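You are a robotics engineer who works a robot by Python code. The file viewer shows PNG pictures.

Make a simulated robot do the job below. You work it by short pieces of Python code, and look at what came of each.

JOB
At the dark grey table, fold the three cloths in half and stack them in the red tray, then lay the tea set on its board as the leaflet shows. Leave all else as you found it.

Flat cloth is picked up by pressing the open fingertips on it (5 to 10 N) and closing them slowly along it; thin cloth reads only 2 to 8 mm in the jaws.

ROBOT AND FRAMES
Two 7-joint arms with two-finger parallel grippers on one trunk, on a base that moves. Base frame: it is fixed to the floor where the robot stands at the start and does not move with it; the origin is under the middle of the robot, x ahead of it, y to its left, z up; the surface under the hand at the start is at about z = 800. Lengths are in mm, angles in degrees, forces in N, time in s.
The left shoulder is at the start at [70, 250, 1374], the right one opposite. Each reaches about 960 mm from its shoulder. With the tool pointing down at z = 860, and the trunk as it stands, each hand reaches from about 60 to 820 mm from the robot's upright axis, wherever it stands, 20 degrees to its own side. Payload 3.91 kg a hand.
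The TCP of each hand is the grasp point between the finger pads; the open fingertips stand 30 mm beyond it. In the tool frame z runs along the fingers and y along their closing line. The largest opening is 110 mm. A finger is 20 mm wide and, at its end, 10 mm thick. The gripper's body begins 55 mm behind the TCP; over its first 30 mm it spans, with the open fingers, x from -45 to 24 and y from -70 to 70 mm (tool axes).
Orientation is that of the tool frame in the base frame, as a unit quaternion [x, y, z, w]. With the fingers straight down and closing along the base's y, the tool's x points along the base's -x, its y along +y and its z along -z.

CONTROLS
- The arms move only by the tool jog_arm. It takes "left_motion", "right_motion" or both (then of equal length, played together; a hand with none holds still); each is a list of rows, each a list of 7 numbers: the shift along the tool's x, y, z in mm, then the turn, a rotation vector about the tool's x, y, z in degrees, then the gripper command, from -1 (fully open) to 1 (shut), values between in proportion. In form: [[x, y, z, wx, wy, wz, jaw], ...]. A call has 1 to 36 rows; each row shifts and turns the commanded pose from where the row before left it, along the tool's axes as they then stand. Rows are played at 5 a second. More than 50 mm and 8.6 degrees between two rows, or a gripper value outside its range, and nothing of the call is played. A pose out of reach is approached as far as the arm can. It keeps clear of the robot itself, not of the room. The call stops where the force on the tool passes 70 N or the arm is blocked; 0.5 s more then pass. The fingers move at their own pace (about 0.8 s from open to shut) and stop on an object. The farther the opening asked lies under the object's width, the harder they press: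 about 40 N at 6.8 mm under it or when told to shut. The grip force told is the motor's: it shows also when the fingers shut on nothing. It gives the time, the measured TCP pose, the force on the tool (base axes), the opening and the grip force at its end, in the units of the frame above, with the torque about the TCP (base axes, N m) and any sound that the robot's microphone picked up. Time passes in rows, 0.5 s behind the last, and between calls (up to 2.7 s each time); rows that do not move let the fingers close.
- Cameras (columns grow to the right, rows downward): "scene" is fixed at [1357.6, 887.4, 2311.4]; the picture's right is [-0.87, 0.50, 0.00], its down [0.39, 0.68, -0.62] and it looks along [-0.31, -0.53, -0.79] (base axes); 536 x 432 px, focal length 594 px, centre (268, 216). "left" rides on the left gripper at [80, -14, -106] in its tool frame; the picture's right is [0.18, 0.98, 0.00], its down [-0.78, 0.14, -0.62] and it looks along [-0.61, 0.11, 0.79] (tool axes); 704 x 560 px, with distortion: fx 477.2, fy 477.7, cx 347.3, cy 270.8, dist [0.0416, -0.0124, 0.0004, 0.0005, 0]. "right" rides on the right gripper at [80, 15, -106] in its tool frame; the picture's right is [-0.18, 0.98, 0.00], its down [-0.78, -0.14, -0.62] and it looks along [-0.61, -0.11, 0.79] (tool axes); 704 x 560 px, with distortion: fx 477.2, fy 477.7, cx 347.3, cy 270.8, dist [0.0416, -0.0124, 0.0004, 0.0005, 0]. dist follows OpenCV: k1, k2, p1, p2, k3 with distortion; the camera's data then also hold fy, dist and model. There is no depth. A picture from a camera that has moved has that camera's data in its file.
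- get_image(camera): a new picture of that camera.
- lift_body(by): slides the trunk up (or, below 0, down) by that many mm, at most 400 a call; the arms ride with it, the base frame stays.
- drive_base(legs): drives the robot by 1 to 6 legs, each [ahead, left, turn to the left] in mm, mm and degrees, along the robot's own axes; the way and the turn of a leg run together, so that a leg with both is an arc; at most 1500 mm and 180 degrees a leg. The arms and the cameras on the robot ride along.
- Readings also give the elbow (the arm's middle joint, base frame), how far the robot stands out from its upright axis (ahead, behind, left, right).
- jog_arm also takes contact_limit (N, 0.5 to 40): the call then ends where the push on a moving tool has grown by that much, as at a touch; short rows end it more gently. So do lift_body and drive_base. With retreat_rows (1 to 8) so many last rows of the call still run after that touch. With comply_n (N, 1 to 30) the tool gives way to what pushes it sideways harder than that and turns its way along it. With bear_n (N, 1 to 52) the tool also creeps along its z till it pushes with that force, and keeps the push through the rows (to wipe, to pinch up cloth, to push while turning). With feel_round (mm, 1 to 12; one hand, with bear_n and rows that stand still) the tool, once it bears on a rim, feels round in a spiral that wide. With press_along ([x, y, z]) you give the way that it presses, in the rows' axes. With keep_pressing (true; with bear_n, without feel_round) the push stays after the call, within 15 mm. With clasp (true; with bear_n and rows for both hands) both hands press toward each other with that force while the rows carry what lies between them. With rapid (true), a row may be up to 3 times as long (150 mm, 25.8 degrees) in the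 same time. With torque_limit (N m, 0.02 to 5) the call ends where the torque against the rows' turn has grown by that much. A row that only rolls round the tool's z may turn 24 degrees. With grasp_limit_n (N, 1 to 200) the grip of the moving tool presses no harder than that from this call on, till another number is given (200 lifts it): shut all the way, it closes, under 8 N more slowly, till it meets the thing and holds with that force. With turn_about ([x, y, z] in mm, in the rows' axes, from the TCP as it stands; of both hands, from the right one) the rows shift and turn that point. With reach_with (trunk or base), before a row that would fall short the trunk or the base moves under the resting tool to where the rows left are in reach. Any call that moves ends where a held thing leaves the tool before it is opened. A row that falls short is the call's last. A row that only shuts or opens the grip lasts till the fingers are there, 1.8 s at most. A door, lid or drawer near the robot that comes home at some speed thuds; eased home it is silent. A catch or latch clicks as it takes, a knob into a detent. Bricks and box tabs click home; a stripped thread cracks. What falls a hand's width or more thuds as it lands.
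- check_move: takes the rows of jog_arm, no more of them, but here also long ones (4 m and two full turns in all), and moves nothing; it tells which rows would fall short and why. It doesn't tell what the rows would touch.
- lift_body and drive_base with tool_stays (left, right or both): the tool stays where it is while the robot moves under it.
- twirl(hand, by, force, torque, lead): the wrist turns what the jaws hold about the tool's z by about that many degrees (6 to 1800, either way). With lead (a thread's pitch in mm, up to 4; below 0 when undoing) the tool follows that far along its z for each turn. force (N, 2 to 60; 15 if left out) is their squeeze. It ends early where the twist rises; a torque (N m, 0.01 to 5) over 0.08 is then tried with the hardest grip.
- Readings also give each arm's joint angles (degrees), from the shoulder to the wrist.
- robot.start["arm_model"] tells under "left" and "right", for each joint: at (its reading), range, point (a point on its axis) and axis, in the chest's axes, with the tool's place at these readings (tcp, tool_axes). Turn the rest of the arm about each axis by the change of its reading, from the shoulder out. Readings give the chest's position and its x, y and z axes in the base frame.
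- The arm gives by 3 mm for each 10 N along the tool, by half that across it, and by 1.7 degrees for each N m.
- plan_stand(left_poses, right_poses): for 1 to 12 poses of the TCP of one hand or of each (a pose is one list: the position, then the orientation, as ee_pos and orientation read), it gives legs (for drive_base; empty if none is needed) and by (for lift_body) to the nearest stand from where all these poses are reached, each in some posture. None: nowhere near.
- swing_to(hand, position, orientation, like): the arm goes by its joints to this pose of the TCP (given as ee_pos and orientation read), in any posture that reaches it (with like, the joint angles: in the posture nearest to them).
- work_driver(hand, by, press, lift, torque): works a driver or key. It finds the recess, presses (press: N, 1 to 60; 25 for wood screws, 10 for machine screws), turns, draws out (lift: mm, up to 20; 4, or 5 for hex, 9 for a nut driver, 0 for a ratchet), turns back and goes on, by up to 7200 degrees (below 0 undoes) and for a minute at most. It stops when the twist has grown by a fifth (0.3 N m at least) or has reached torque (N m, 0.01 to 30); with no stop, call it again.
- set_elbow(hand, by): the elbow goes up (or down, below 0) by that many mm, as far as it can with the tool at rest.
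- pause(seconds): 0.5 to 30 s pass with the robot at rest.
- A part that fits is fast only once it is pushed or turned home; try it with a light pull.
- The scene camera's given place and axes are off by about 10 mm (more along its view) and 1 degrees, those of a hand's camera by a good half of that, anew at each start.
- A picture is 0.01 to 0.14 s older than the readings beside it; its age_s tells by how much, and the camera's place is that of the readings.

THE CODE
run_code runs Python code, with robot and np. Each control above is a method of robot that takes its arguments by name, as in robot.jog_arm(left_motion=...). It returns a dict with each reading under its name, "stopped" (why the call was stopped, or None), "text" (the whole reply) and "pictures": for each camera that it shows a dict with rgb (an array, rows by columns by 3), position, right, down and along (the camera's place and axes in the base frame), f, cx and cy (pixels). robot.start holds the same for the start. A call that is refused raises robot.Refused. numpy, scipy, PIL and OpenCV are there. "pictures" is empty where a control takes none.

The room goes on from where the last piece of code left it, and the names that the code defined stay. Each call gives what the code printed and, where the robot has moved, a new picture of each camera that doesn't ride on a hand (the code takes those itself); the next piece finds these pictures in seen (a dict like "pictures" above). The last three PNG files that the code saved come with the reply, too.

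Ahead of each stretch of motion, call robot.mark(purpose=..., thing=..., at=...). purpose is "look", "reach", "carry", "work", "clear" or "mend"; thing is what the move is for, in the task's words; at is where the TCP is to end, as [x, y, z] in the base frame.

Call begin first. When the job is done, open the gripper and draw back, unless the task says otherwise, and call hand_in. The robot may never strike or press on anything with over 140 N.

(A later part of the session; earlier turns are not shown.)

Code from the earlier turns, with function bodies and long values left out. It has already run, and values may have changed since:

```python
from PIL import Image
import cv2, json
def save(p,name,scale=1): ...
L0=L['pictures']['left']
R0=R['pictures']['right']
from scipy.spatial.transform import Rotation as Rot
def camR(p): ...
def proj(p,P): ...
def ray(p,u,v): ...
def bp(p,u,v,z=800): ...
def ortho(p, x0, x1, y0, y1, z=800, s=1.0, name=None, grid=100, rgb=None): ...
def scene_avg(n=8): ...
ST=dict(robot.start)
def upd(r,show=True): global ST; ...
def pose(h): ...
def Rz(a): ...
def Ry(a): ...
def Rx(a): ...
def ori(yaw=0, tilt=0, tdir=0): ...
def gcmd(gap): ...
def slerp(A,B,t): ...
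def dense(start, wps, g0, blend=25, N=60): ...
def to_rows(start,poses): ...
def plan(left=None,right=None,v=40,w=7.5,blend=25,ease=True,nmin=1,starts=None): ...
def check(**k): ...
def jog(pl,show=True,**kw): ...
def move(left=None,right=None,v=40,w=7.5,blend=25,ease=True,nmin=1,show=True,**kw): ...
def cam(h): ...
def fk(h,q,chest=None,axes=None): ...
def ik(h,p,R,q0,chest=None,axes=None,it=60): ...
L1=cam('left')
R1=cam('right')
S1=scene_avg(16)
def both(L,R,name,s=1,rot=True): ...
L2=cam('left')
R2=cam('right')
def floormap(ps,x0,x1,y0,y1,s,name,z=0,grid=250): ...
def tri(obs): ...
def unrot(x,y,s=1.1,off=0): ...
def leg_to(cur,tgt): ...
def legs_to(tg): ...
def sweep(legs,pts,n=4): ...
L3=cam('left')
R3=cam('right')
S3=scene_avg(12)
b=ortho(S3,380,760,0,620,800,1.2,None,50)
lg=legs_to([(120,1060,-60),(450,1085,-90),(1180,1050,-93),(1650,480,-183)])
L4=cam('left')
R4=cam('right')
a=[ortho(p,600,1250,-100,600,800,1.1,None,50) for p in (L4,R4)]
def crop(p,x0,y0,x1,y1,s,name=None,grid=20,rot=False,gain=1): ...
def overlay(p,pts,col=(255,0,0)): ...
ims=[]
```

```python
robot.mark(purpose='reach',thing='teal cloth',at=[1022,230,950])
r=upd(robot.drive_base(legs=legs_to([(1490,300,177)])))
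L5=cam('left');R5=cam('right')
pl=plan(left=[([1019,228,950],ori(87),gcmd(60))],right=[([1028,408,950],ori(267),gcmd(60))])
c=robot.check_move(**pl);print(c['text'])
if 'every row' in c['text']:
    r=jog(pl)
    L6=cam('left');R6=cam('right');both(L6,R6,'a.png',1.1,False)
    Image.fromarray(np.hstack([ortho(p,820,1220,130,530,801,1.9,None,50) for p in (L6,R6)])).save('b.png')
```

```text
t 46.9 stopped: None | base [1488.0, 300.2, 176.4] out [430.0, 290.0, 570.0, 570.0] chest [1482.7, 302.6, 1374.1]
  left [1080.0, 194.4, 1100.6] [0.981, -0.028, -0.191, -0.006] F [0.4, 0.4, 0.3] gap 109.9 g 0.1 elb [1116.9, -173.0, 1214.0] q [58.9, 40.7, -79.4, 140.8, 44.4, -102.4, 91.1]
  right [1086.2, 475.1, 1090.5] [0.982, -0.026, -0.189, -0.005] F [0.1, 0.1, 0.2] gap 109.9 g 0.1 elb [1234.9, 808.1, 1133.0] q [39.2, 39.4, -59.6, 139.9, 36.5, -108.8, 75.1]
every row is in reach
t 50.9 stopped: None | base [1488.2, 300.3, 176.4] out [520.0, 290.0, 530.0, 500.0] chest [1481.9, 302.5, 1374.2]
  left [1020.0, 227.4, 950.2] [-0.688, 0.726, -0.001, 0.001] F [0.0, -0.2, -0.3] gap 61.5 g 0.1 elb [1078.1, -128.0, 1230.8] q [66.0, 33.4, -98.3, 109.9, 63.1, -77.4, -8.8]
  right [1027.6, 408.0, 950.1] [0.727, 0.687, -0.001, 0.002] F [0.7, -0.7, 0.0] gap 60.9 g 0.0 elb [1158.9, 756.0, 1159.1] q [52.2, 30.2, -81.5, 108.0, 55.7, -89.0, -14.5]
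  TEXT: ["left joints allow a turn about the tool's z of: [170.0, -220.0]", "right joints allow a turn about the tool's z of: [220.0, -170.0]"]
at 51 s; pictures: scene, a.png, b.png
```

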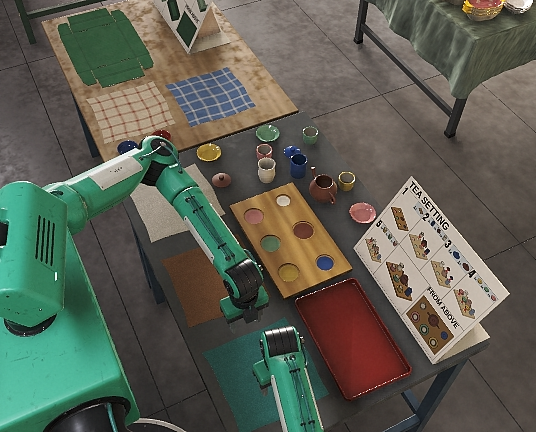

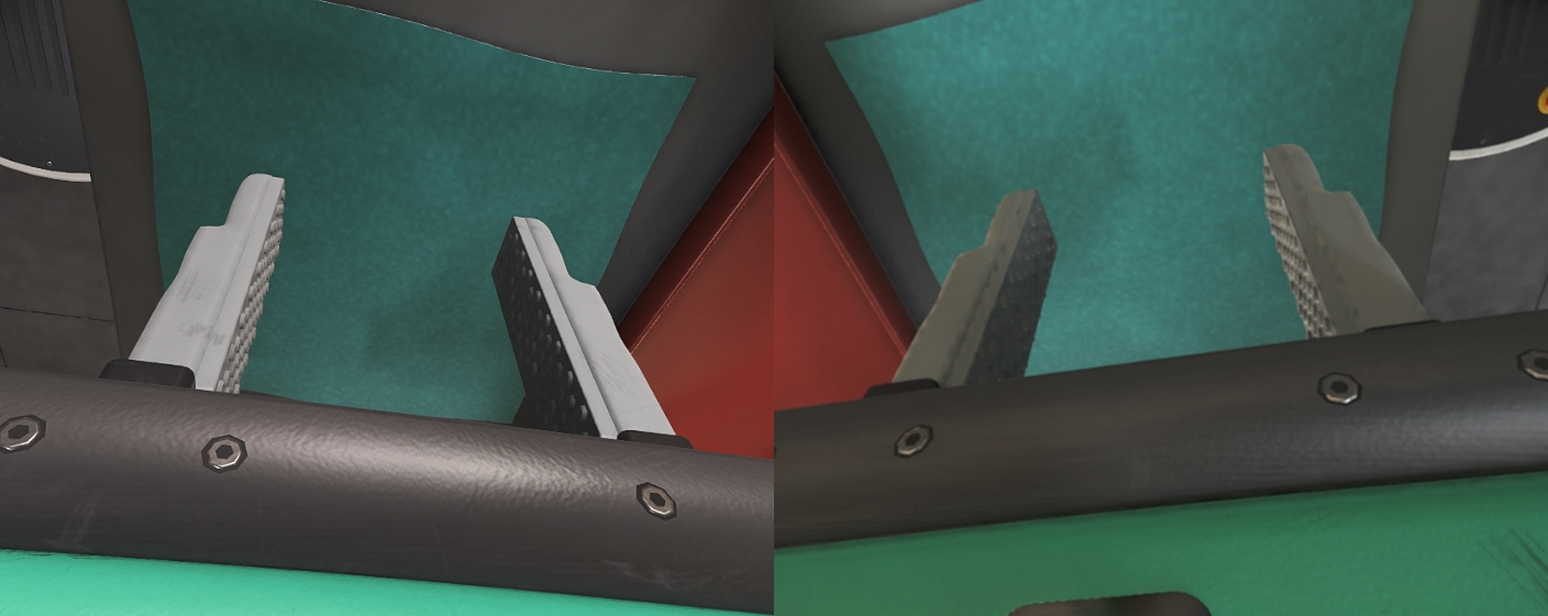

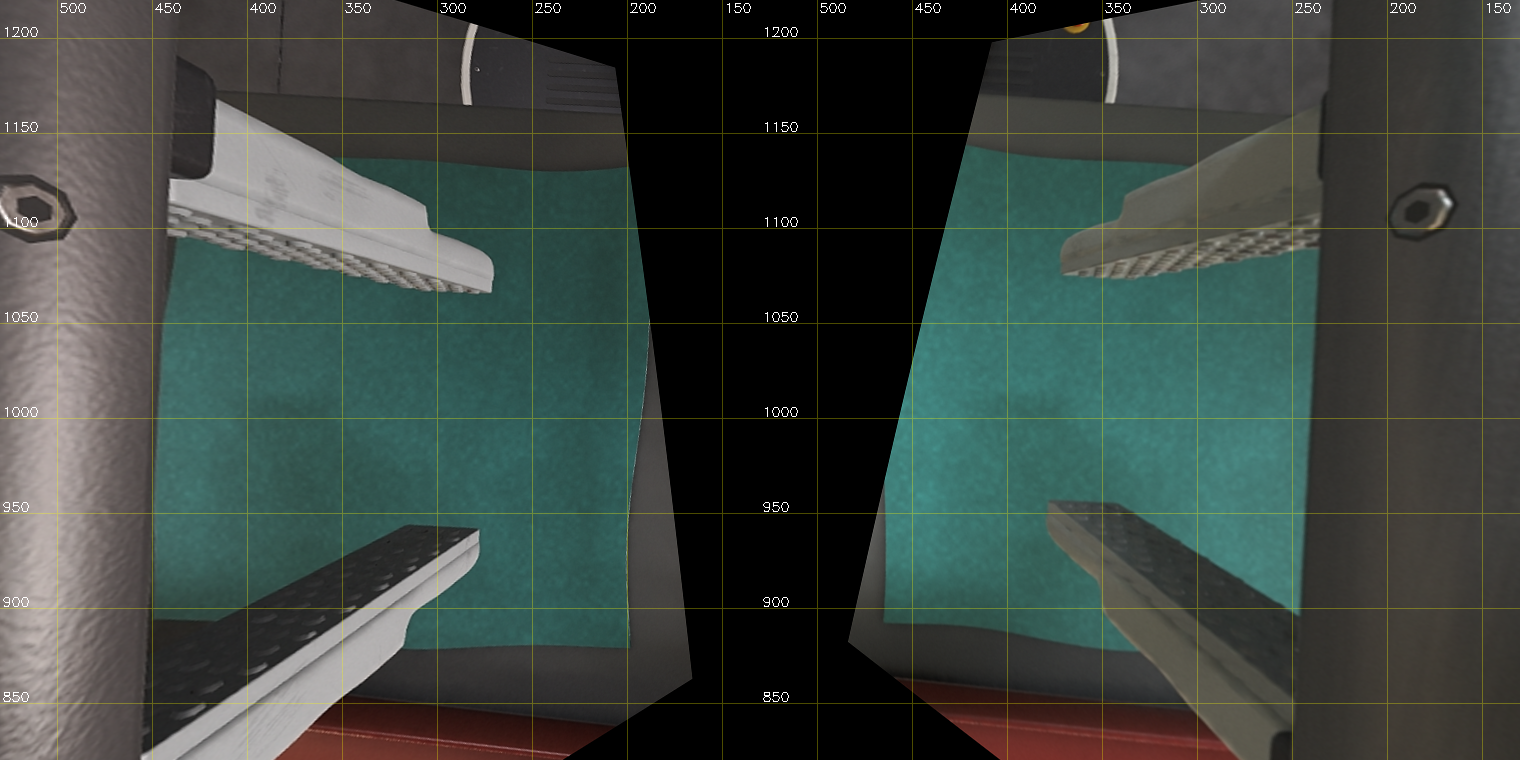

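```python
PICS=dict(S=S3,L1=L1,R1=R1,L4=L4,R4=R4,L5=L5,R5=R5,L6=L6,R6=R6,L0=L0,R0=R0)
def sc(x,y,z): return bp(S3,*proj(S3,[x,y,800]),z)
FE=dict(t1=(908,200,801),t2=(921,452,801),t3=(1160,182,801),b1=(883,-128,801),b2=(907,121,801),b3=(1158,94,801),b4=(1135,-158,801),w1=(870,-471,801),w2=(878,-219,801),w3=(1133,-232,801),w4=(1122,-487,801),
 k1=sc(878,147,818),k2=sc(853,-243,818),k3=sc(622,-228,818),k4=sc(645,162,818))
want=dict(S=list(FE),L1=['t1','t3','b3','b4','k1','k2'],R1=['b4','w1','w2','w3','w4','k2','k3'],L4=['t1','t2','t3','k1','k4'],L6=['t1'],R6=['t2'])
both(L5,R5,'b.png',1.1,False)
def montage(items,name,r=24,s=4,cols=8):
    tiles=[]
    for lab,p,(u,v) in items:
        u0,v0=int(round(u)),int(round(v));a=cv2.getRectSubPix(p['rgb'],(2*r+1,2*r+1),(u0,v0)).astype(float)
        a=(255*(a/ max(a.max(),1))**0.8).astype(np.uint8)
        a=cv2.resize(a,None,fx=s,fy=s,interpolation=cv2.INTER_CUBIC)
        c=(int((u-u0+r+.5)*s),int((v-v0+r+.5)*s));cv2.circle(a,c,2,(255,0,0),-1)
        cv2.putText(a,lab,(2,12),0,0.45,(255,255,0),1);a[-1]=255;a[:,-1]=255;tiles.append(a)
    while len(tiles)%cols: tiles.append(np.zeros_like(tiles[0]))
    Image.fromarray(np.vstack([np.hstack(tiles[i:i+cols]) for i in range(0,len(tiles),cols)])).save(name)
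IT=[]
for k,fs in want.items():
    for f in fs:
        X=np.array(FE[f],float)+(0 if k=='S' else np.array([-25 if k[1]=='6' else -12,0,0]))
        IT.append((k+' '+f,PICS[k],proj(PICS[k],X)))
montage(IT,'a.png',r=24,s=4)
print([(i[0],i[2].round(1).tolist()) for i in IT])
```

```text
[('S t1', [283.9, 316.6]), ('S t2', [329.1, 393.0]), ('S t3', [201.7, 352.5]), ('S b1', [237.4, 233.0]), ('S b2', [270.3, 295.6]), ('S b3', [188.6, 327.1]), ('S b4', [160.1, 259.4]), ('S w1', [194.1, 162.9]), ('S w2', [225.5, 212.9]), ('S w3', [151.1, 242.0]), ('S w4', [124.2, 187.3]), ('S k1', [283.4, 298.1]), ('S k2', [228.9, 205.1]), ('S k3', [291.3, 181.7]), ('S k4', [351.9, 268.3]), ('L1 t1', [350.9, 267.2]), ('L1 t3', [319.4, 330.1]), ('L1 b3', [274.2, 323.9]), ('L1 b4', [135.1, 301.2]), ('L1 k1', [322.6, 264.6]), ('L1 k2', [26.0, 211.5]), ('R1 b4', [395.0, 325.8]), ('R1 w1', [166.7, 281.5]), ('R1 w2', [338.3, 259.8]), ('R1 w3', [355.7, 330.3]), ('R1 w4', [223.1, 345.2]), ('R1 k2', [328.9, 264.3]), ('R1 k3', [297.3, 141.4]), ('L4 t1', [474.0, 224.0]), ('L4 t2', [274.4, 190.8]), ('L4 t3', [608.6, 44.4]), ('L4 k1', [501.6, 249.8]), ('L4 k4', [438.6, 320.5]), ('L6 t1', [624.6, 72.2]), ('R6 t2', [67.8, 64.7])]
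at 51 s; pictures: b.png, a.png
```

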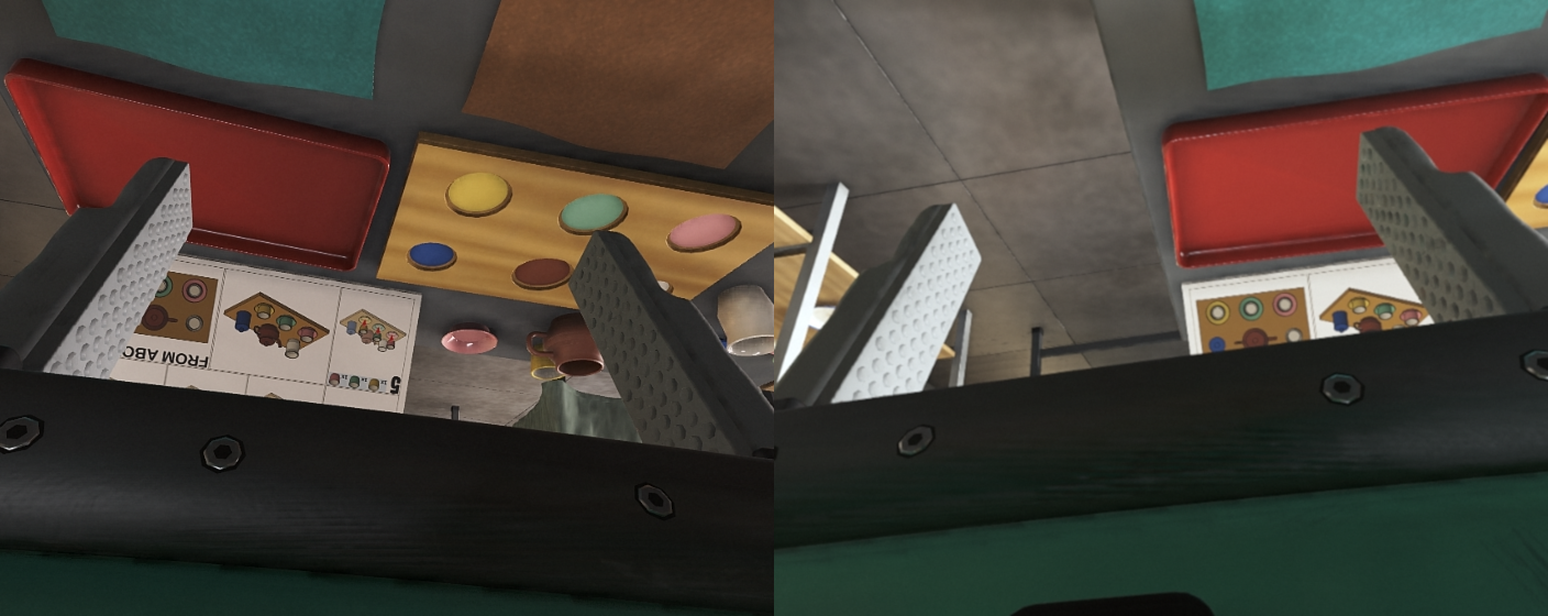

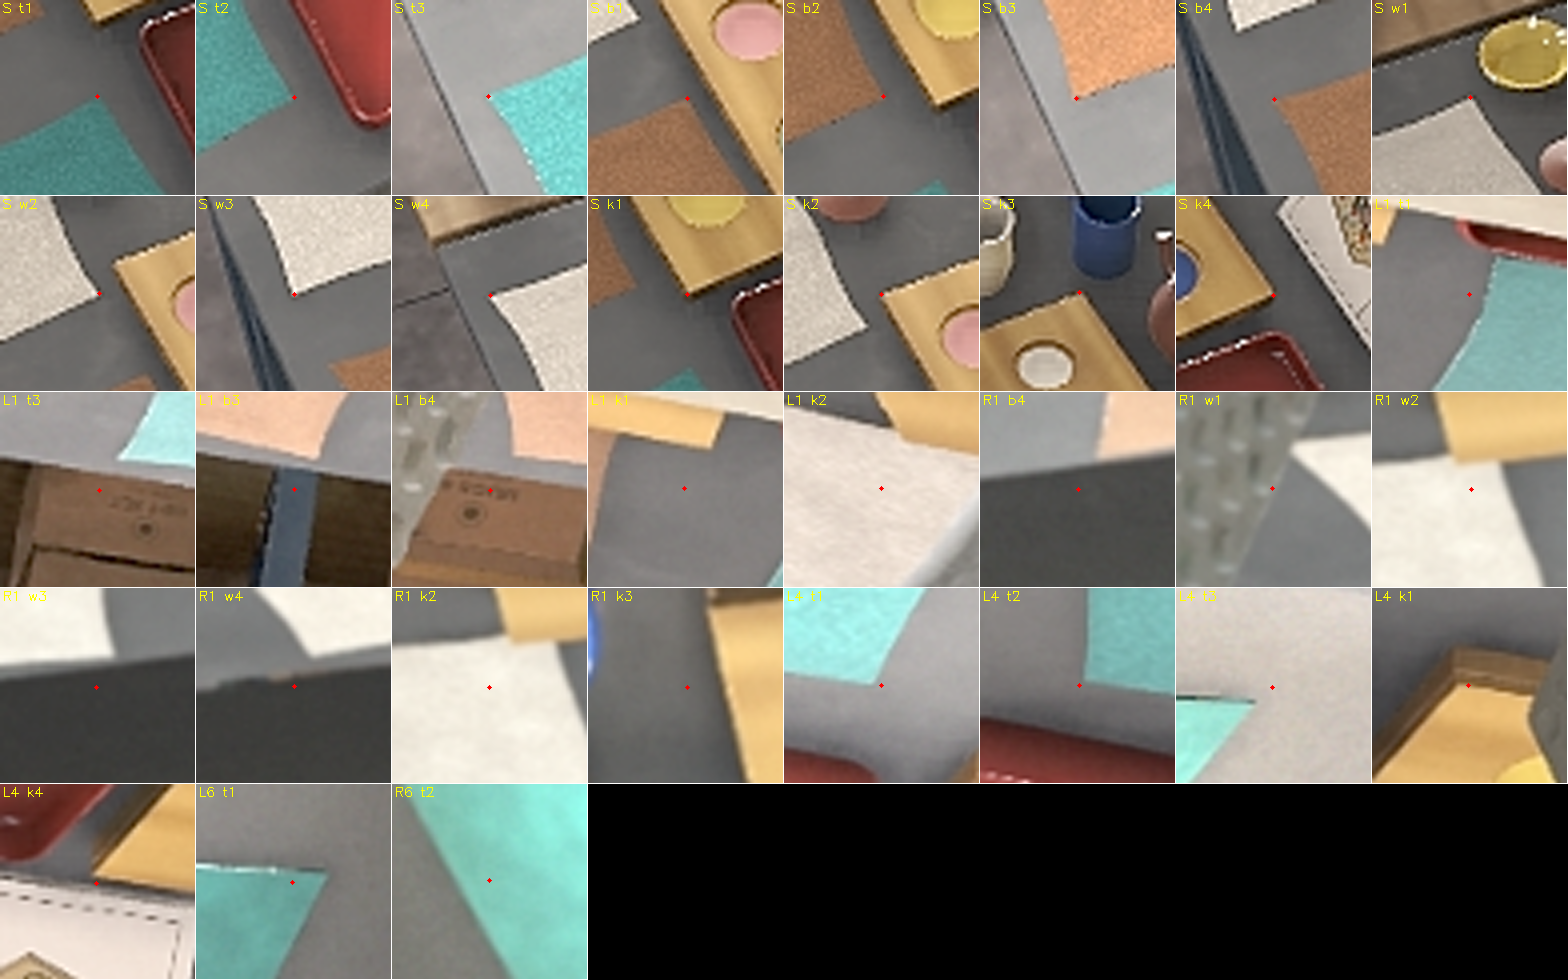

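```python
from scipy.optimize import least_squares
PICS.update(L2=L2,R2=R2,L3=L3,R3=R3)
off={'S t1':(1,-1),'S t2':(-1,1),'S t3':(0,0),'S b1':(1,0),'S b2':(0,2),'S b3':(-1,1),'S b4':(3,-1),'S w1':(0,1),'S w2':(1,0),'S w3':(-1,0),'S w4':(0,0),'S k1':(5,0),'S k2':(0,0),'S k3':(2,1),'S k4':(0,0),
'L1 t3':(19,-30),'L1 b3':(25,-31),'L1 b4':(23,-34),'L1 k1':(28,-39),'L1 k2':(22,-46),'R1 w1':(17,-44),'R1 w4':(17,-29),'R1 k2':(24,-43),'R1 k3':(19,-84),
'L4 t1':(-7,-1),'L4 t2':(6,-3),'L4 t3':(-15,15),'L4 k1':(-13,-8),'L4 k4':(-3,-6),'L6 t1':(35,-7)}
OBS=[(l.split()[0],l.split()[1],uv+np.array(off[l])/4,0.7) for l,p,uv in IT if l in off]
def nr(x,y,o=0): return np.array([(x+.5)/1.1-.5-o,(y+.5)/1.1-.5])
for k,f,x,y in [('R6','t2',825,41),('L5','t1',373,99),('L5','b2',464,110),('L5','b1',727,168),('L5','k1',418,143),('L5','k4',375,277),('R5','t2',1208,90),('R5','C',961,178),('R5','D',1034,283)]:
    OBS.append((k,f,nr(x,y,704 if k[0]=='R' else 0),1.2))
for k,f,x,y in [('L3','A',365,489),('L3','B',410,371),('R3','A',981,524),('R3','B',1014,388),('R4','C',1284,413),('R4','D',1240,322),('R4','A',1379,585),('L2','D',412,535),('L2','C',639,541),('R2','D',1032,554),('R2','C',1250,478)]:
    OBS.append((k,f,np.array(unrot(x,y,1.1,704 if k[0]=='R' else 0)),1.5))
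FE.update(A=(1290,1130,0),B=(1890,1100,0),C=(700,1165,0),D=(100,1195,0))
FING=[('L',109.9,-1,1,171.3,147.4),('L',109.9,-1,-1,174.5,206.3),('L',109.9,1,1,541.6,209.1),('L',109.9,1,-1,516.6,258.1),
('R',109.9,-1,1,163.8,184.5),('R',109.9,-1,-1,188.1,235.2),('R',109.9,1,1,535.2,120.2),('R',109.9,1,-1,530.9,180.9),
('L',61.5,-1,1,257.7,161.4),('L',61.5,1,1,466.8,196.8),('L',61.5,1,-1,446.8,246.8),('R',60.9,-1,1,237.4,172.3),('R',60.9,-1,-1,256.5,220.5),('R',60.9,1,1,443.7,136.8)]
def orthn(M): U,_,V=np.linalg.svd(M);return U@V
MOUNT={'L':(np.array([80,-14.1,-105.8]),orthn(np.array([[0.179,0.984,0],[-0.776,0.141,-0.615],[-0.605,0.11,0.789]]))),'R':(np.array([80,14.8,-106.]),orthn(np.array([[-0.179,0.984,0],[-0.776,-0.141,-0.615],[-0.605,-0.11,0.789]])))}
def adj(p,c,w=None):
    q=dict(p);R=orthn(camR(p));pos=np.array(p['position'],float)+c[:3]@R
    R=Rot.from_rotvec(np.radians(c[3:6])).as_matrix().T@R
    if w is not None: pos=pos+w[:3];R=R@Rot.from_rotvec(np.radians(w[3:6])).as_matrix().T
    q.update(position=pos,right=R[0],down=R[1],along=R[2]);return q
def toolcam(c,cal):
    p=dict(L4 if c=='L' else R4);p.update(position=MOUNT[c][0],right=MOUNT[c][1][0],down=MOUNT[c][1][1],along=MOUNT[c][1][2]);return adj(p,cal)
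def run_ba(sp=2.5,sr=0.25,verbose=True):
    fs=sorted({o[1] for o in OBS});ps=sorted({o[0] for o in OBS}-{'S'})
    def un(x):
        cal={c:x[6*i:6*i+6] for i,c in enumerate('SLR')};fg=x[18:21];zz=x[21:23]
        W={k:x[23+6*i:29+6*i] for i,k in enumerate(ps)};o=23+6*len(ps)
        X={f:np.array([x[o+2*i],x[o+2*i+1],0 if f in 'ABCD' else (zz[1] if f[0] in 'kh' else zz[0])]) for i,f in enumerate(fs)}
        return cal,fg,zz,W,X
    def res(x,parts=False):
        cal,fg,zz,W,X=un(x);C={k:adj(PICS[k],cal[k[0]],W.get(k)) for k in ps+['S']}
        a=[(proj(C[k],X[f])-uv)/s for k,f,uv,s in OBS];T={c:toolcam(c,cal[c]) for c in 'LR'}
        b=[(proj(T[c],[sx*fg[2],sy*(g/2+fg[1]),fg[0]])-[u,v])/1.0 for c,g,sy,sx,u,v in FING]
        if parts:return a,b
        return np.concatenate(a+b+[cal['S']/[10,10,20,1,1,1],cal['L']/[5,5,8,.6,.6,.6],cal['R']/[5,5,8,.6,.6,.6],(fg-[30,0,10])/[2,2,1],(zz-[801,818])/[3,8]]+[W[k]/[sp,sp,sp*.7,sr,sr,sr] for k in ps])
    x0=np.r_[np.zeros(18),30,0,10,801,818,np.zeros(6*len(ps)),np.concatenate([np.array(FE[f][:2],float) for f in fs])]
    s=least_squares(res,x0,loss='soft_l1',f_scale=2);cal,fg,zz,W,X=un(s.x)
    if verbose:
        print('cost',s.cost,{k:v.round(2) for k,v in cal.items()},fg.round(1),zz.round(1))
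        for k in ps:print(k,W[k].round(1))
        print({f:X[f][:2].round().tolist() for f in fs})
        a,b=res(s.x,True);print('bad',[(o[0],o[1],r.round(1).tolist()) for o,r in zip(OBS,a) if np.abs(r).max()>1.8],np.round(b,1).tolist())
    return cal,fg,zz,W,X
CAL,FG,ZZ,WW,XX=run_ba()
```

```text
cost 558.9030579893614 {'S': array([ 3.73,  8.85, 31.3 ,  0.12,  0.47, -0.3 ]), 'L': array([-4.39,  2.11,  9.63,  0.83,  0.2 ,  0.04]), 'R': array([ 1.04, 31.41, 15.46,  9.38, -0.26, -0.44])} [30.4  0.9  9.3] [792.8 810.3]
L1 [ 2.6  1.8  0.7 -0.  -0.9 -0. ]
L2 [-2.2 -0.8 -0.9 -0.9  5.6  0.4]
L3 [-1.8 -1.5 -0.6 -0.4  9.3 -0.2]
L4 [ 2.2  3.5  0.7 -0.1  0.4 -0. ]
L5 [-0.2  1.2 -0.3  0.2  0.1 -0.1]
L6 [ 4.5  2.2 -0.8  0.1 -0.2 -0.1]
R1 [-2.6 -0.5  0.8 -0.8 -6.9 -0.1]
R2 [-2.3  2.3  0.2  4.9  2.8  0.3]
R3 [-2.1 -0.1 -0.5 -0.1  2.3  0.2]
R4 [ 3.9 -0.7 -0.2 -0.2 -1.8 -0.1]
R5 [-44.9  -1.9   2.   -0.2  -0.4  -3.7]
R6 [ 12.9 -15.6  -1.6  -0.3  -0.4   0.1]
{'A': [979.0, 1123.0], 'B': [1401.0, 1073.0], 'C': [517.0, 1079.0], 'D': [-16.0, 1140.0], 'b1': [865.0, -120.0], 'b2': [889.0, 128.0], 'b3': [1137.0, 103.0], 'b4': [1112.0, -145.0], 'k1': [864.0, 163.0], 'k2': [842.0, -219.0], 'k3': [619.0, -209.0], 'k4': [640.0, 178.0], 't1': [888.0, 206.0], 't2': [904.0, 456.0], 't3': [1137.0, 186.0], 'w1': [852.0, -455.0], 'w2': [859.0, -207.0], 'w3': [1113.0, -219.0], 'w4': [1097.0, -466.0]}
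bad [('S', 'w4', [2.0, 0.3]), ('S', 'k3', [-3.1, -1.0]), ('R1', 'w4', [-0.2, 5.0]), ('L4', 'k1', [0.8, 2.0]), ('R5', 't2', [1.1, 2.4]), ('R5', 'C', [-1.5, -26.8]), ('R3', 'A', [-0.6, -2.0]), ('R4', 'C', [3.1, -2.3]), ('R4', 'D', [-0.0, 16.9]), ('L2', 'C', [2.3, -0.1]), ('R2', 'C', [9.2, -0.7])] [[0.3, 0.4], [-0.5, -1.8], [-0.3, 0.3], [1.0, -0.7], [0.4, -0.3], [-3.7, 2.6], [-4.1, -0.6], [-0.5, -0.0], [-0.1, 1.1], [-0.7, 0.4], [0.7, -0.1], [3.1, -1.1], [0.1, 5.6], [1.8, -1.7]]
at 51 s; pictures: none, as the robot has not moved
```

```python
for k,f,uv,s in OBS:
    if f in 'ABCD': print(k,f,bp(PICS[k],*uv,0).round())
```

```text
R5 C [ 147. 1216.    0.]
R5 D [-466. 1255.    0.]
L3 A [1297. 1159.    0.]
L3 B [1880. 1109.    0.]
R3 A [1308. 1150.    0.]
R3 B [1892. 1112.    0.]
R4 C [ 144. 1216.    0.]
R4 D [-439. 1264.    0.]
R4 A [ 738. 1192.    0.]
L2 D [ 112. 1204.    0.]
L2 C [ 710. 1165.    0.]
R2 D [ 115. 1210.    0.]
R2 C [ 723. 1164.    0.]
at 51 s; pictures: none, as the robot has not moved
```

```python
new=[]
for k,f,uv,s in OBS:
    if k in('R4','R5') and f in 'ABCD':
        if f=='D':continue
        f={'C':'D','A':'C'}[f]
    new.append((k,f,uv,s))
OBS=new
CAL,FG,ZZ,WW,XX=run_ba()
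def fix(p,c): return adj(p,CAL[c])
Image.fromarray(np.hstack([ortho(fix(p,c),820,1220,130,530,ZZ[0],1.3,None,50) for p,c in ((L6,'L'),(R6,'R'),(S3,'S'))])).save('b.png')
```

```text
cost 28.502340518325155 {'S': array([ 1.88, -3.7 , 18.65, -0.  ,  0.63, -0.6 ]), 'L': array([-3.65, -0.92,  7.59, -0.62, -0.05, -0.19]), 'R': array([ 0.19,  7.71,  7.92, -0.2 ,  0.  , -0.01])} [29.4  1.1  9.6] [800.8 817.5]
L1 [-0.3  0.8  0.7 -0.1 -0.1  0.1]
L2 [ 0.1 -0.1  0.1 -0.  -0.1 -0. ]
L3 [ 0.2 -0.3  0.  -0.1 -0.  -0. ]
L4 [-0.8 -0.1  0.9  0.   0.   0. ]
L5 [-0.6  0.2 -0.2  0.   0.1  0.1]
L6 [-1.9 -0.1  0.5  0.   0.1  0. ]
R1 [-0.4  0.2 -0.4 -0.   0.1  0.1]
R2 [-0.1  0.4 -0.1  0.  -0.   0.1]
R3 [-0.2  0.3  0.   0.1  0.   0. ]
R4 [ 0.5 -0.4 -0.2 -0.1 -0.1 -0.1]
R5 [ 1.2 -0.4 -0.4  0.1  0.   0.1]
R6 [ 2.8 -0.2 -0.7 -0.  -0.2  0. ]
{'A': [1325.0, 1153.0], 'B': [1917.0, 1111.0], 'C': [727.0, 1191.0], 'D': [122.0, 1226.0], 'b1': [860.0, -120.0], 'b2': [885.0, 127.0], 'b3': [1133.0, 103.0], 'b4': [1109.0, -146.0], 'k1': [859.0, 161.0], 'k2': [838.0, -219.0], 'k3': [608.0, -207.0], 'k4': [629.0, 174.0], 't1': [883.0, 204.0], 't2': [896.0, 454.0], 't3': [1134.0, 187.0], 'w1': [848.0, -456.0], 'w2': [855.0, -209.0], 'w3': [1109.0, -220.0], 'w4': [1099.0, -471.0]}
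bad [] [[0.3, -0.2], [0.1, -1.4], [-0.0, 0.1], [0.0, -0.2], [-1.0, -0.2], [-1.3, -0.2], [-1.2, 0.4], [-0.9, -0.1], [-0.3, 0.6], [-0.3, 0.2], [0.2, 0.4], [1.4, -0.6], [0.9, 3.5], [2.9, -0.7]]
at 51 s; pictures: b.png
```

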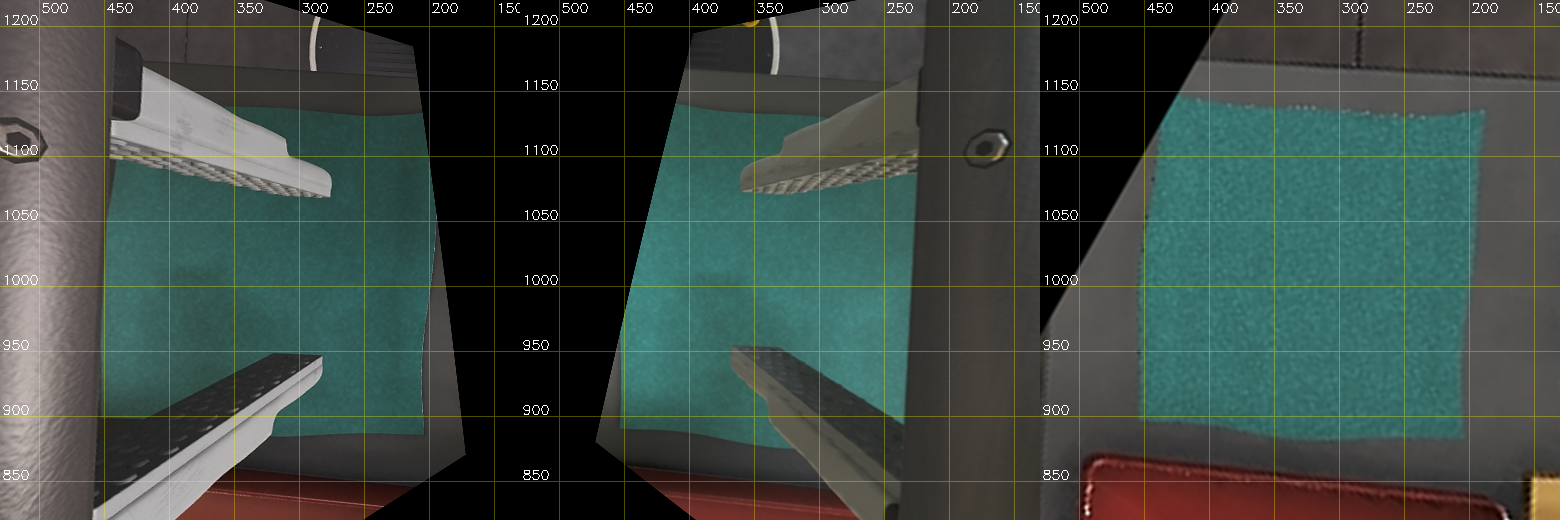

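```python
robot.mark(purpose='reach',thing='teal cloth',at=[1009.5,232,830])
r=move(left=[([1009.5,232,880],ori(87)),([1009.5,232,838],None)],right=[([1014.5,417,880],ori(267)),([1014.5,417,838],None)],v=30)
robot.mark(purpose='work',thing='teal cloth (pinch up its middle line)',at=[1009.5,232,830])
g=gcmd(60);rows=[[0,0,0,0,0,0,g]]*6
r=jog(dict(left_motion=rows,right_motion=rows),bear_n=7,keep_pressing=True)
L7=cam('left');R7=cam('right');both(L7,R7,'a.png',0.9,False)
```

```text
t 52.3 stopped: None | base [1488.1, 300.3, 176.4] out [530.0, 290.0, 500.0, 490.0] chest [1481.9, 302.6, 1374.0]
  left [1010.1, 232.5, 838.1] [-0.688, 0.726, -0.001, 0.001] F [0.0, -0.4, -0.4] gap 61.5 g 0.1 elb [1089.0, -97.9, 1179.1] q [58.0, 28.3, -101.9, 95.4, 57.0, -67.9, -13.1]
  right [1014.0, 417.4, 837.4] [0.724, 0.69, 0.0, -0.003] F [0.5, -0.7, 0.1] gap 60.9 g 0.1 elb [1178.9, 738.1, 1121.8] q [45.9, 27.5, -85.0, 93.8, 49.2, -77.5, -21.4]
  TEXT: ["left joints allow a turn about the tool's z of: [170.0, -250.0]", "right joints allow a turn about the tool's z of: [240.0, -170.0]"]
t 54.2 stopped: None | base [1488.1, 300.3, 176.4] out [530.0, 290.0, 500.0, 490.0] chest [1483.0, 302.7, 1374.0]
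  left [1009.2, 232.4, 828.9] [-0.688, 0.725, -0.001, 0.001] F [-0.7, -0.8, 7.7] gap 59.4 g 0.1 elb [1091.0, -94.9, 1175.0] q [57.2, 27.9, -101.9, 93.8, 56.7, -67.1, -13.8]
  right [1014.0, 417.8, 834.0] [0.724, 0.69, -0.001, -0.004] F [0.6, -0.1, 7.0] gap 58.6 g 2.2 elb [1178.9, 737.0, 1120.8] q [45.6, 27.3, -85.1, 93.2, 48.8, -77.1, -21.5]
  TEXT: ["left joints allow a turn about the tool's z of: [170.0, -250.0]", "right joints allow a turn about the tool's z of: [240.0, -170.0]"]
at 54 s; pictures: scene, a.png
```

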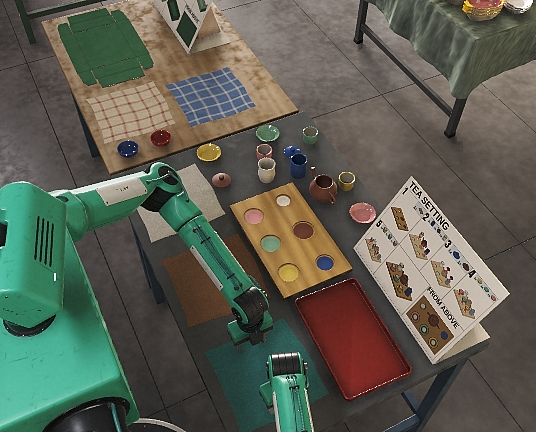

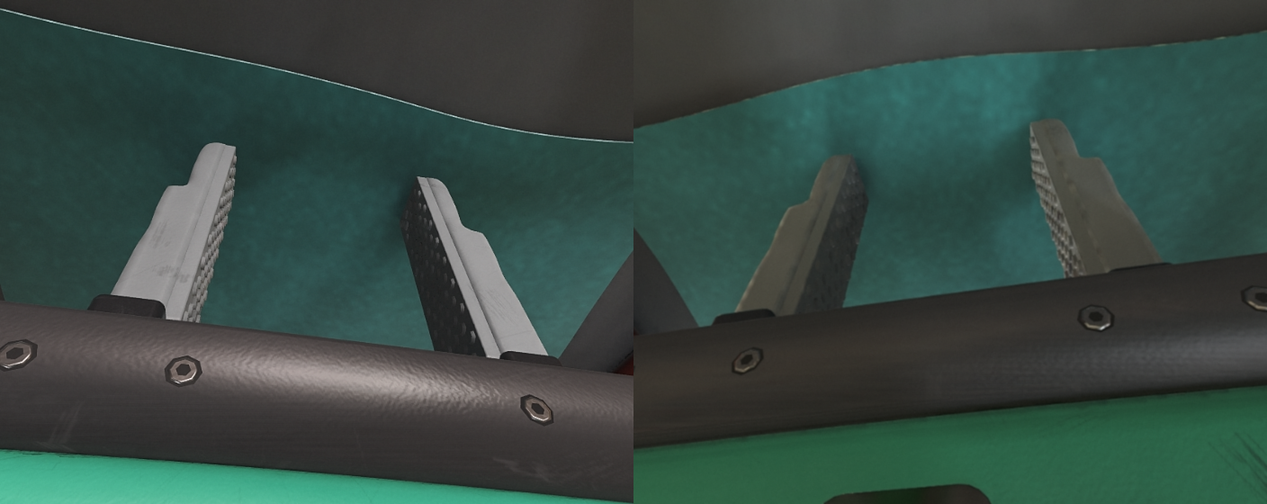

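```python
rows=[[0,0,0,0,0,0,float(x)] for x in np.linspace(g,1,13)[1:]]+[[0,0,0,0,0,0,1]]*2
r=jog(dict(left_motion=rows,right_motion=rows),bear_n=7)
L8=cam('left');R8=cam('right');both(L8,R8,'a.png',0.9,False)
Image.fromarray(np.hstack([ortho(fix(p,c),620,900,140,540,z,1.9,None,50) for p,c,z in ((L5,'L',826),(S3,'S',826))])).save('b.png')
```

```text
t 59.6 stopped: None | base [1488.2, 300.3, 176.4] out [530.0, 290.0, 500.0, 490.0] chest [1483.7, 302.5, 1374.0]
  left [1010.3, 232.9, 829.0] [-0.69, 0.724, -0.002, 0.002] F [3.2, 0.0, 6.9] gap 2.0 g 39.6 elb [1091.2, -94.8, 1174.1] q [57.1, 27.8, -101.8, 93.7, 56.9, -67.3, -13.7]
  right [1015.4, 416.7, 833.8] [0.724, 0.69, -0.002, -0.004] F [2.4, -1.4, 6.6] gap 2.3 g 40.2 elb [1180.2, 737.0, 1119.9] q [45.4, 27.3, -85.0, 93.4, 48.6, -77.1, -21.3]
  TEXT: ["left joints allow a turn about the tool's z of: [170.0, -250.0]", "right joints allow a turn about the tool's z of: [240.0, -170.0]"]
at 60 s; pictures: scene, a.png, b.png
```

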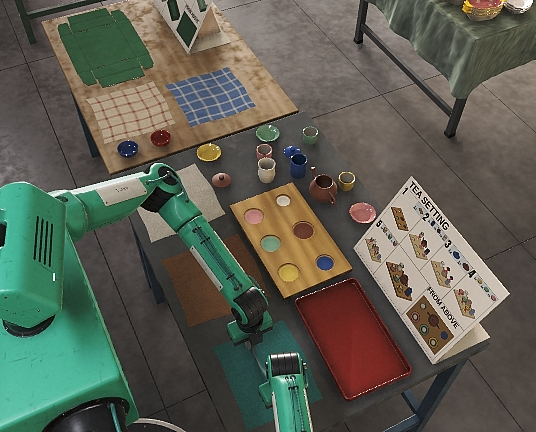

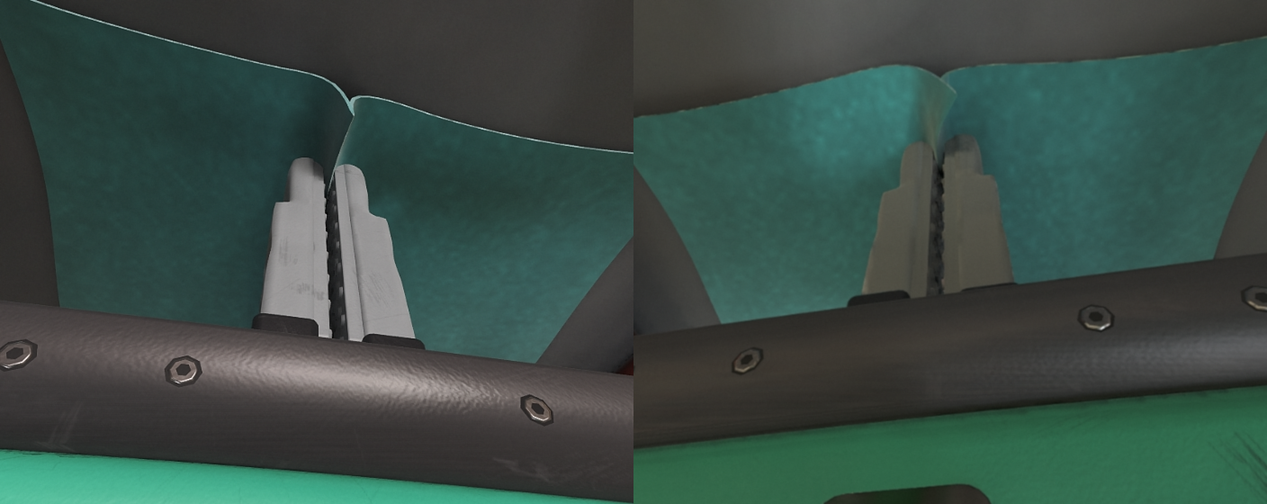

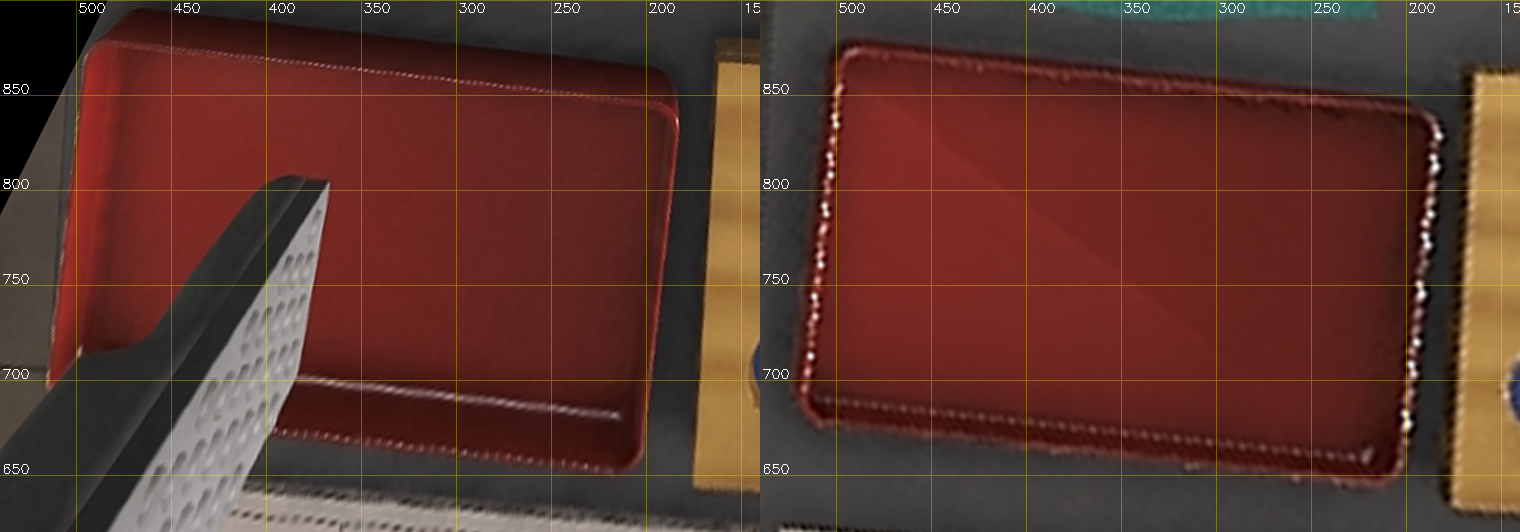

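```python
def pair(c,z,ang,tilt=0,half=92.5,g=None,dzr=3.5):
    # c: middle of the fingertip line (x,y); z: fingertip height; ang: turn of the line; fingers lean away from the robot by tilt
    e=np.array([np.sin(np.radians(ang)),np.cos(np.radians(ang)),0]);out=[]
    for s,yaw,dz in((-1,90-ang,-1),(1,270-ang,dzr)):
        R=ori(yaw,tilt,180-ang);tip=np.array([c[0],c[1],z+dz])+s*half*e
        out.append((tip-R.apply([0,0,30]),R,g))
    return out
def move2(ws,**k): return move(left=[w[0] for w in ws],right=[w[1] for w in ws],**k)
def plan2(ws,**k): return plan(left=[w[0] for w in ws],right=[w[1] for w in ws],**k)
robot.mark(purpose='work',thing='teal cloth (fold in half by lifting its middle line)',at=[1000,235,985])
r=move2([pair((1012.5,325),880,2,half=92),pair((1000,327),955,3,half=92)],v=22)
L9=cam('left');R9=cam('right');both(L9,R9,'a.png',0.9,False)
S=scene_avg(3);crop(S,170,250,420,432,4,'b.png',0)
```

```text
t 61.9 stopped: None | base [1488.2, 300.3, 176.4] out [540.0, 290.0, 520.0, 510.0] chest [1481.5, 302.5, 1373.8]
  left [995.2, 234.4, 982.1] [-0.689, 0.724, 0.003, -0.003] F [0.1, 0.7, -0.7] gap 2.0 g 40.1 elb [1069.0, -123.0, 1245.9] q [68.7, 32.6, -95.6, 108.6, 66.5, -79.9, -10.4]
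  right [1002.5, 419.6, 985.5] [0.725, 0.689, 0.002, 0.004] F [0.5, -1.7, 0.0] gap 2.3 g 39.9 elb [1152.0, 761.0, 1173.9] q [54.7, 30.8, -77.7, 107.5, 59.7, -92.1, -17.7]
  TEXT: ["left joints allow a turn about the tool's z of: [170.0, -210.0]", "right joints allow a turn about the tool's z of: [210.0, -160.0]"]
at 62 s; pictures: scene, a.png, b.png
```

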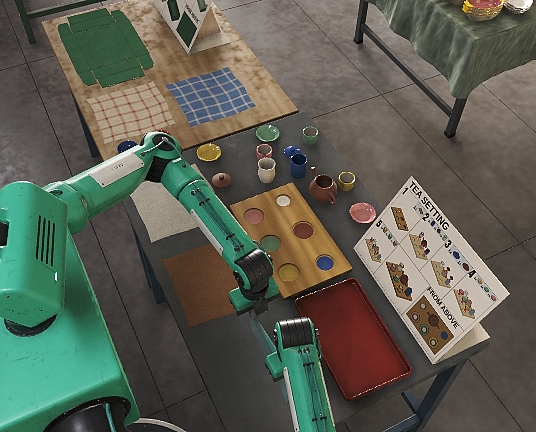

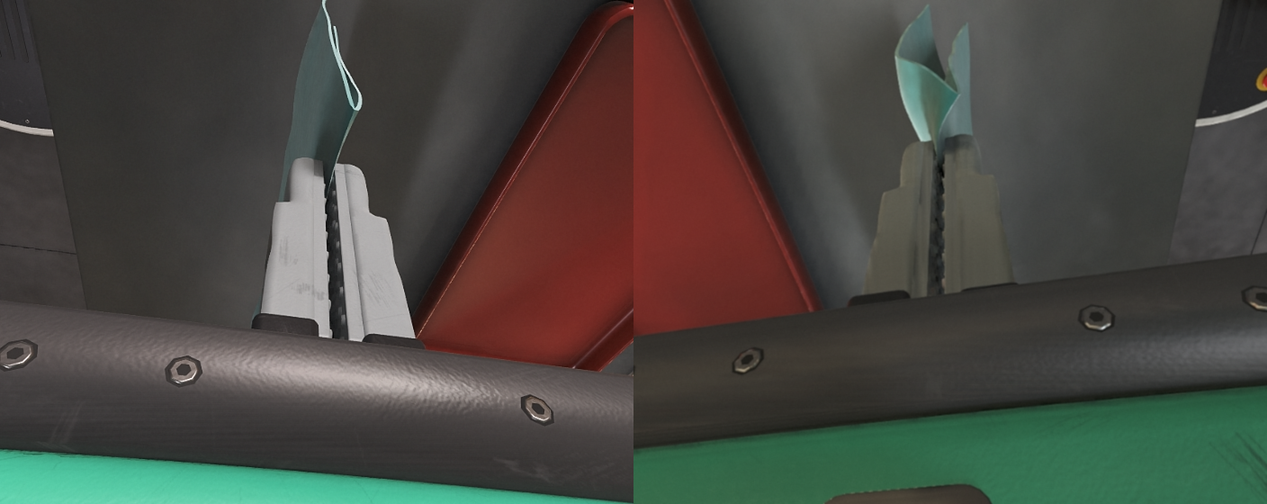

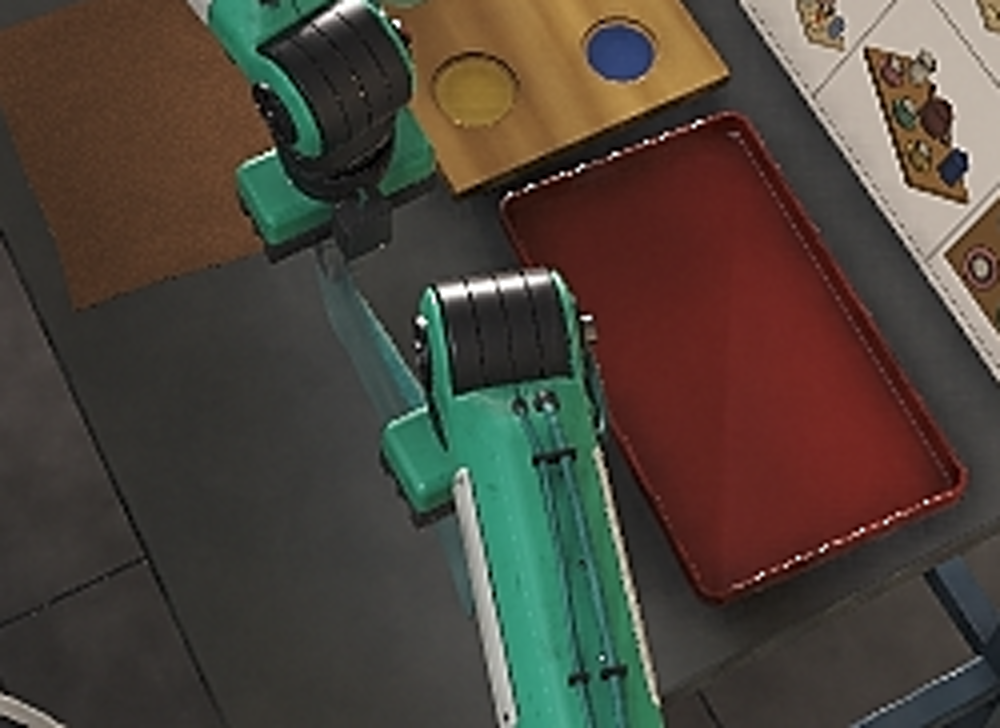

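```python
TC=np.array([763.,349.]);TU=np.array([np.cos(np.radians(6)),-np.sin(np.radians(6))])
def tp(s,z,tilt,half=92,g=None,l=0): return pair(TC+s*TU+l*np.array([-TU[1],TU[0]]),z,6,tilt,half,g)
ws=[tp(40,958,14),tp(-50,940,20)]
pl=plan2(ws,v=30)
c=robot.check_move(**plan2(ws+[tp(-45,912,25),tp(0,868,30),tp(54,812,35)],v=30));print(c['text'])
if 'every row' in c['text']:
    robot.mark(purpose='carry',thing='teal cloth into the red tray',at=list(ws[-1][0][0]))
    r=jog(pl)
    L9=cam('left');R9=cam('right');both(L9,R9,'a.png',0.9,False)
    S=scene_avg(3);crop(S,230,230,450,420,4,'b.png',0)
```

```text
every row is in reach
t 66.3 stopped: None | base [1488.2, 300.3, 176.4] out [800.0, 290.0, 410.0, 430.0] chest [1480.0, 302.8, 1374.5]
  left [713.7, 263.0, 966.0] [-0.657, 0.734, 0.127, -0.116] F [0.0, -0.2, -0.1] gap 2.0 g 39.7 elb [1027.1, -4.0, 1248.9] q [71.3, 14.7, -92.3, 59.4, 61.9, -61.2, -40.4]
  right [732.8, 444.9, 972.9] [0.732, 0.659, -0.114, -0.13] F [0.8, -0.4, 0.1] gap 2.3 g 40.1 elb [1087.0, 669.9, 1204.9] q [63.3, 16.3, -76.1, 63.4, 48.6, -70.7, -38.2]
  TEXT: ["left joints allow a turn about the tool's z of: [130.0, -250.0]", "right joints allow a turn about the tool's z of: [250.0, -140.0]"]
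at 67 s; pictures: scene, a.png, b.png
```

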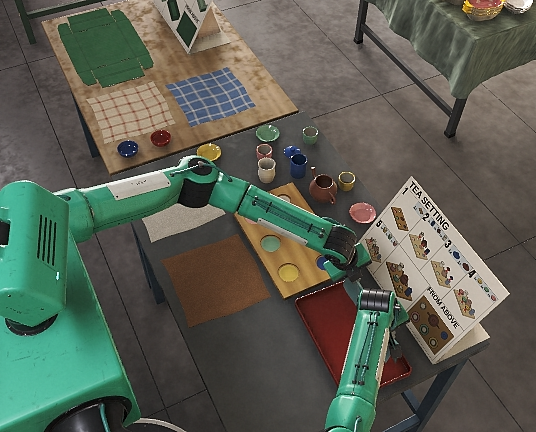

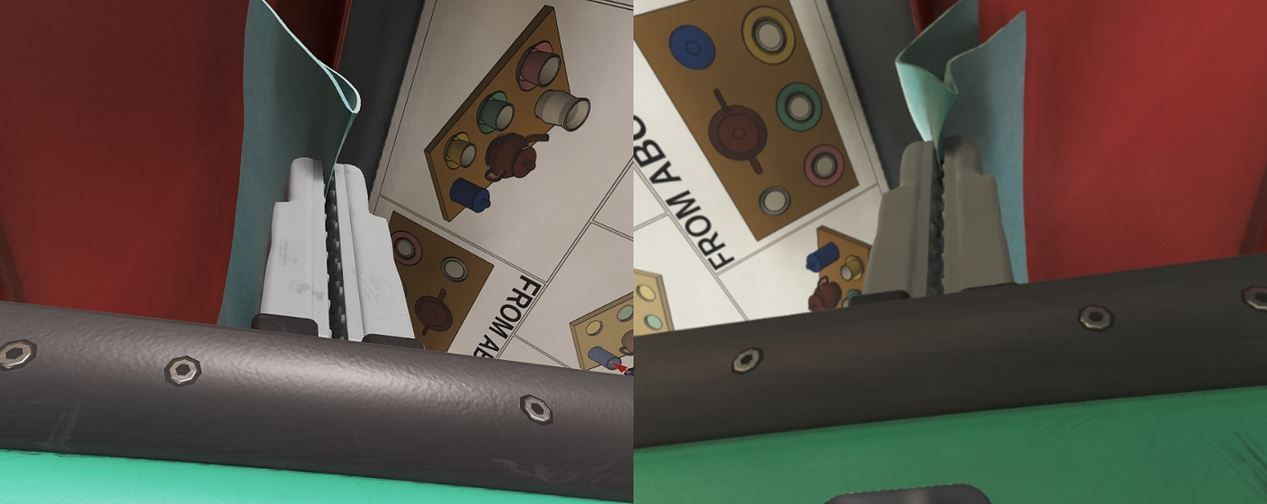

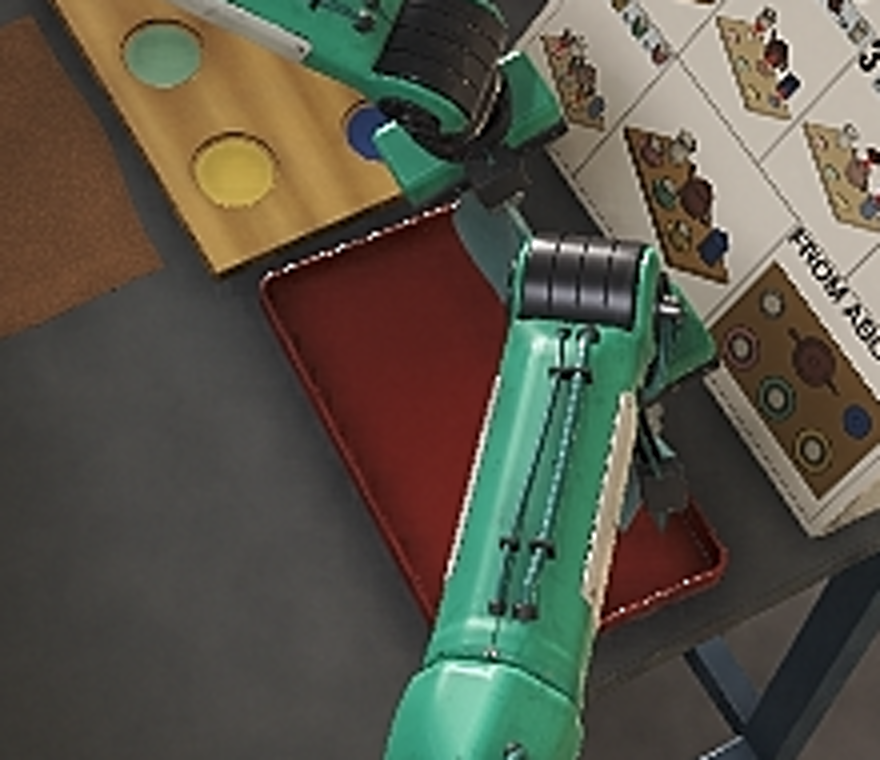

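```python
ws=[tp(-42,914,24),tp(2,868,30),tp(54,815,35)]
robot.mark(purpose='carry',thing='teal cloth into the red tray',at=list(ws[-1][0][0]))
r=move2(ws,v=14)
L9=cam('left');R9=cam('right');both(L9,R9,'a.png',0.9,False)
S=scene_avg(3);crop(S,270,260,430,410,5,'b.png',0)
```

```text
t 70.0 stopped: None | base [1488.2, 300.3, 176.4] out [680.0, 290.0, 460.0, 460.0] chest [1482.0, 302.7, 1374.5]
  left [825.5, 251.3, 839.0] [-0.638, 0.708, 0.227, -0.2] F [1.0, 0.3, 2.0] gap 2.0 g 40.4 elb [1078.9, -56.9, 1169.2] q [57.5, 22.2, -99.8, 77.4, 22.7, -52.3, -6.4]
  right [843.3, 432.6, 843.0] [0.709, 0.637, -0.204, -0.224] F [-0.1, -0.9, 1.9] gap 2.3 g 40.1 elb [1159.1, 705.9, 1122.1] q [47.6, 22.4, -84.2, 79.0, 16.4, -60.4, -11.7]
  TEXT: ["left joints allow a turn about the tool's z of: [200.0, -250.0]", "right joints allow a turn about the tool's z of: [210.0, -210.0]"]
at 70 s; pictures: scene, a.png, b.png
```

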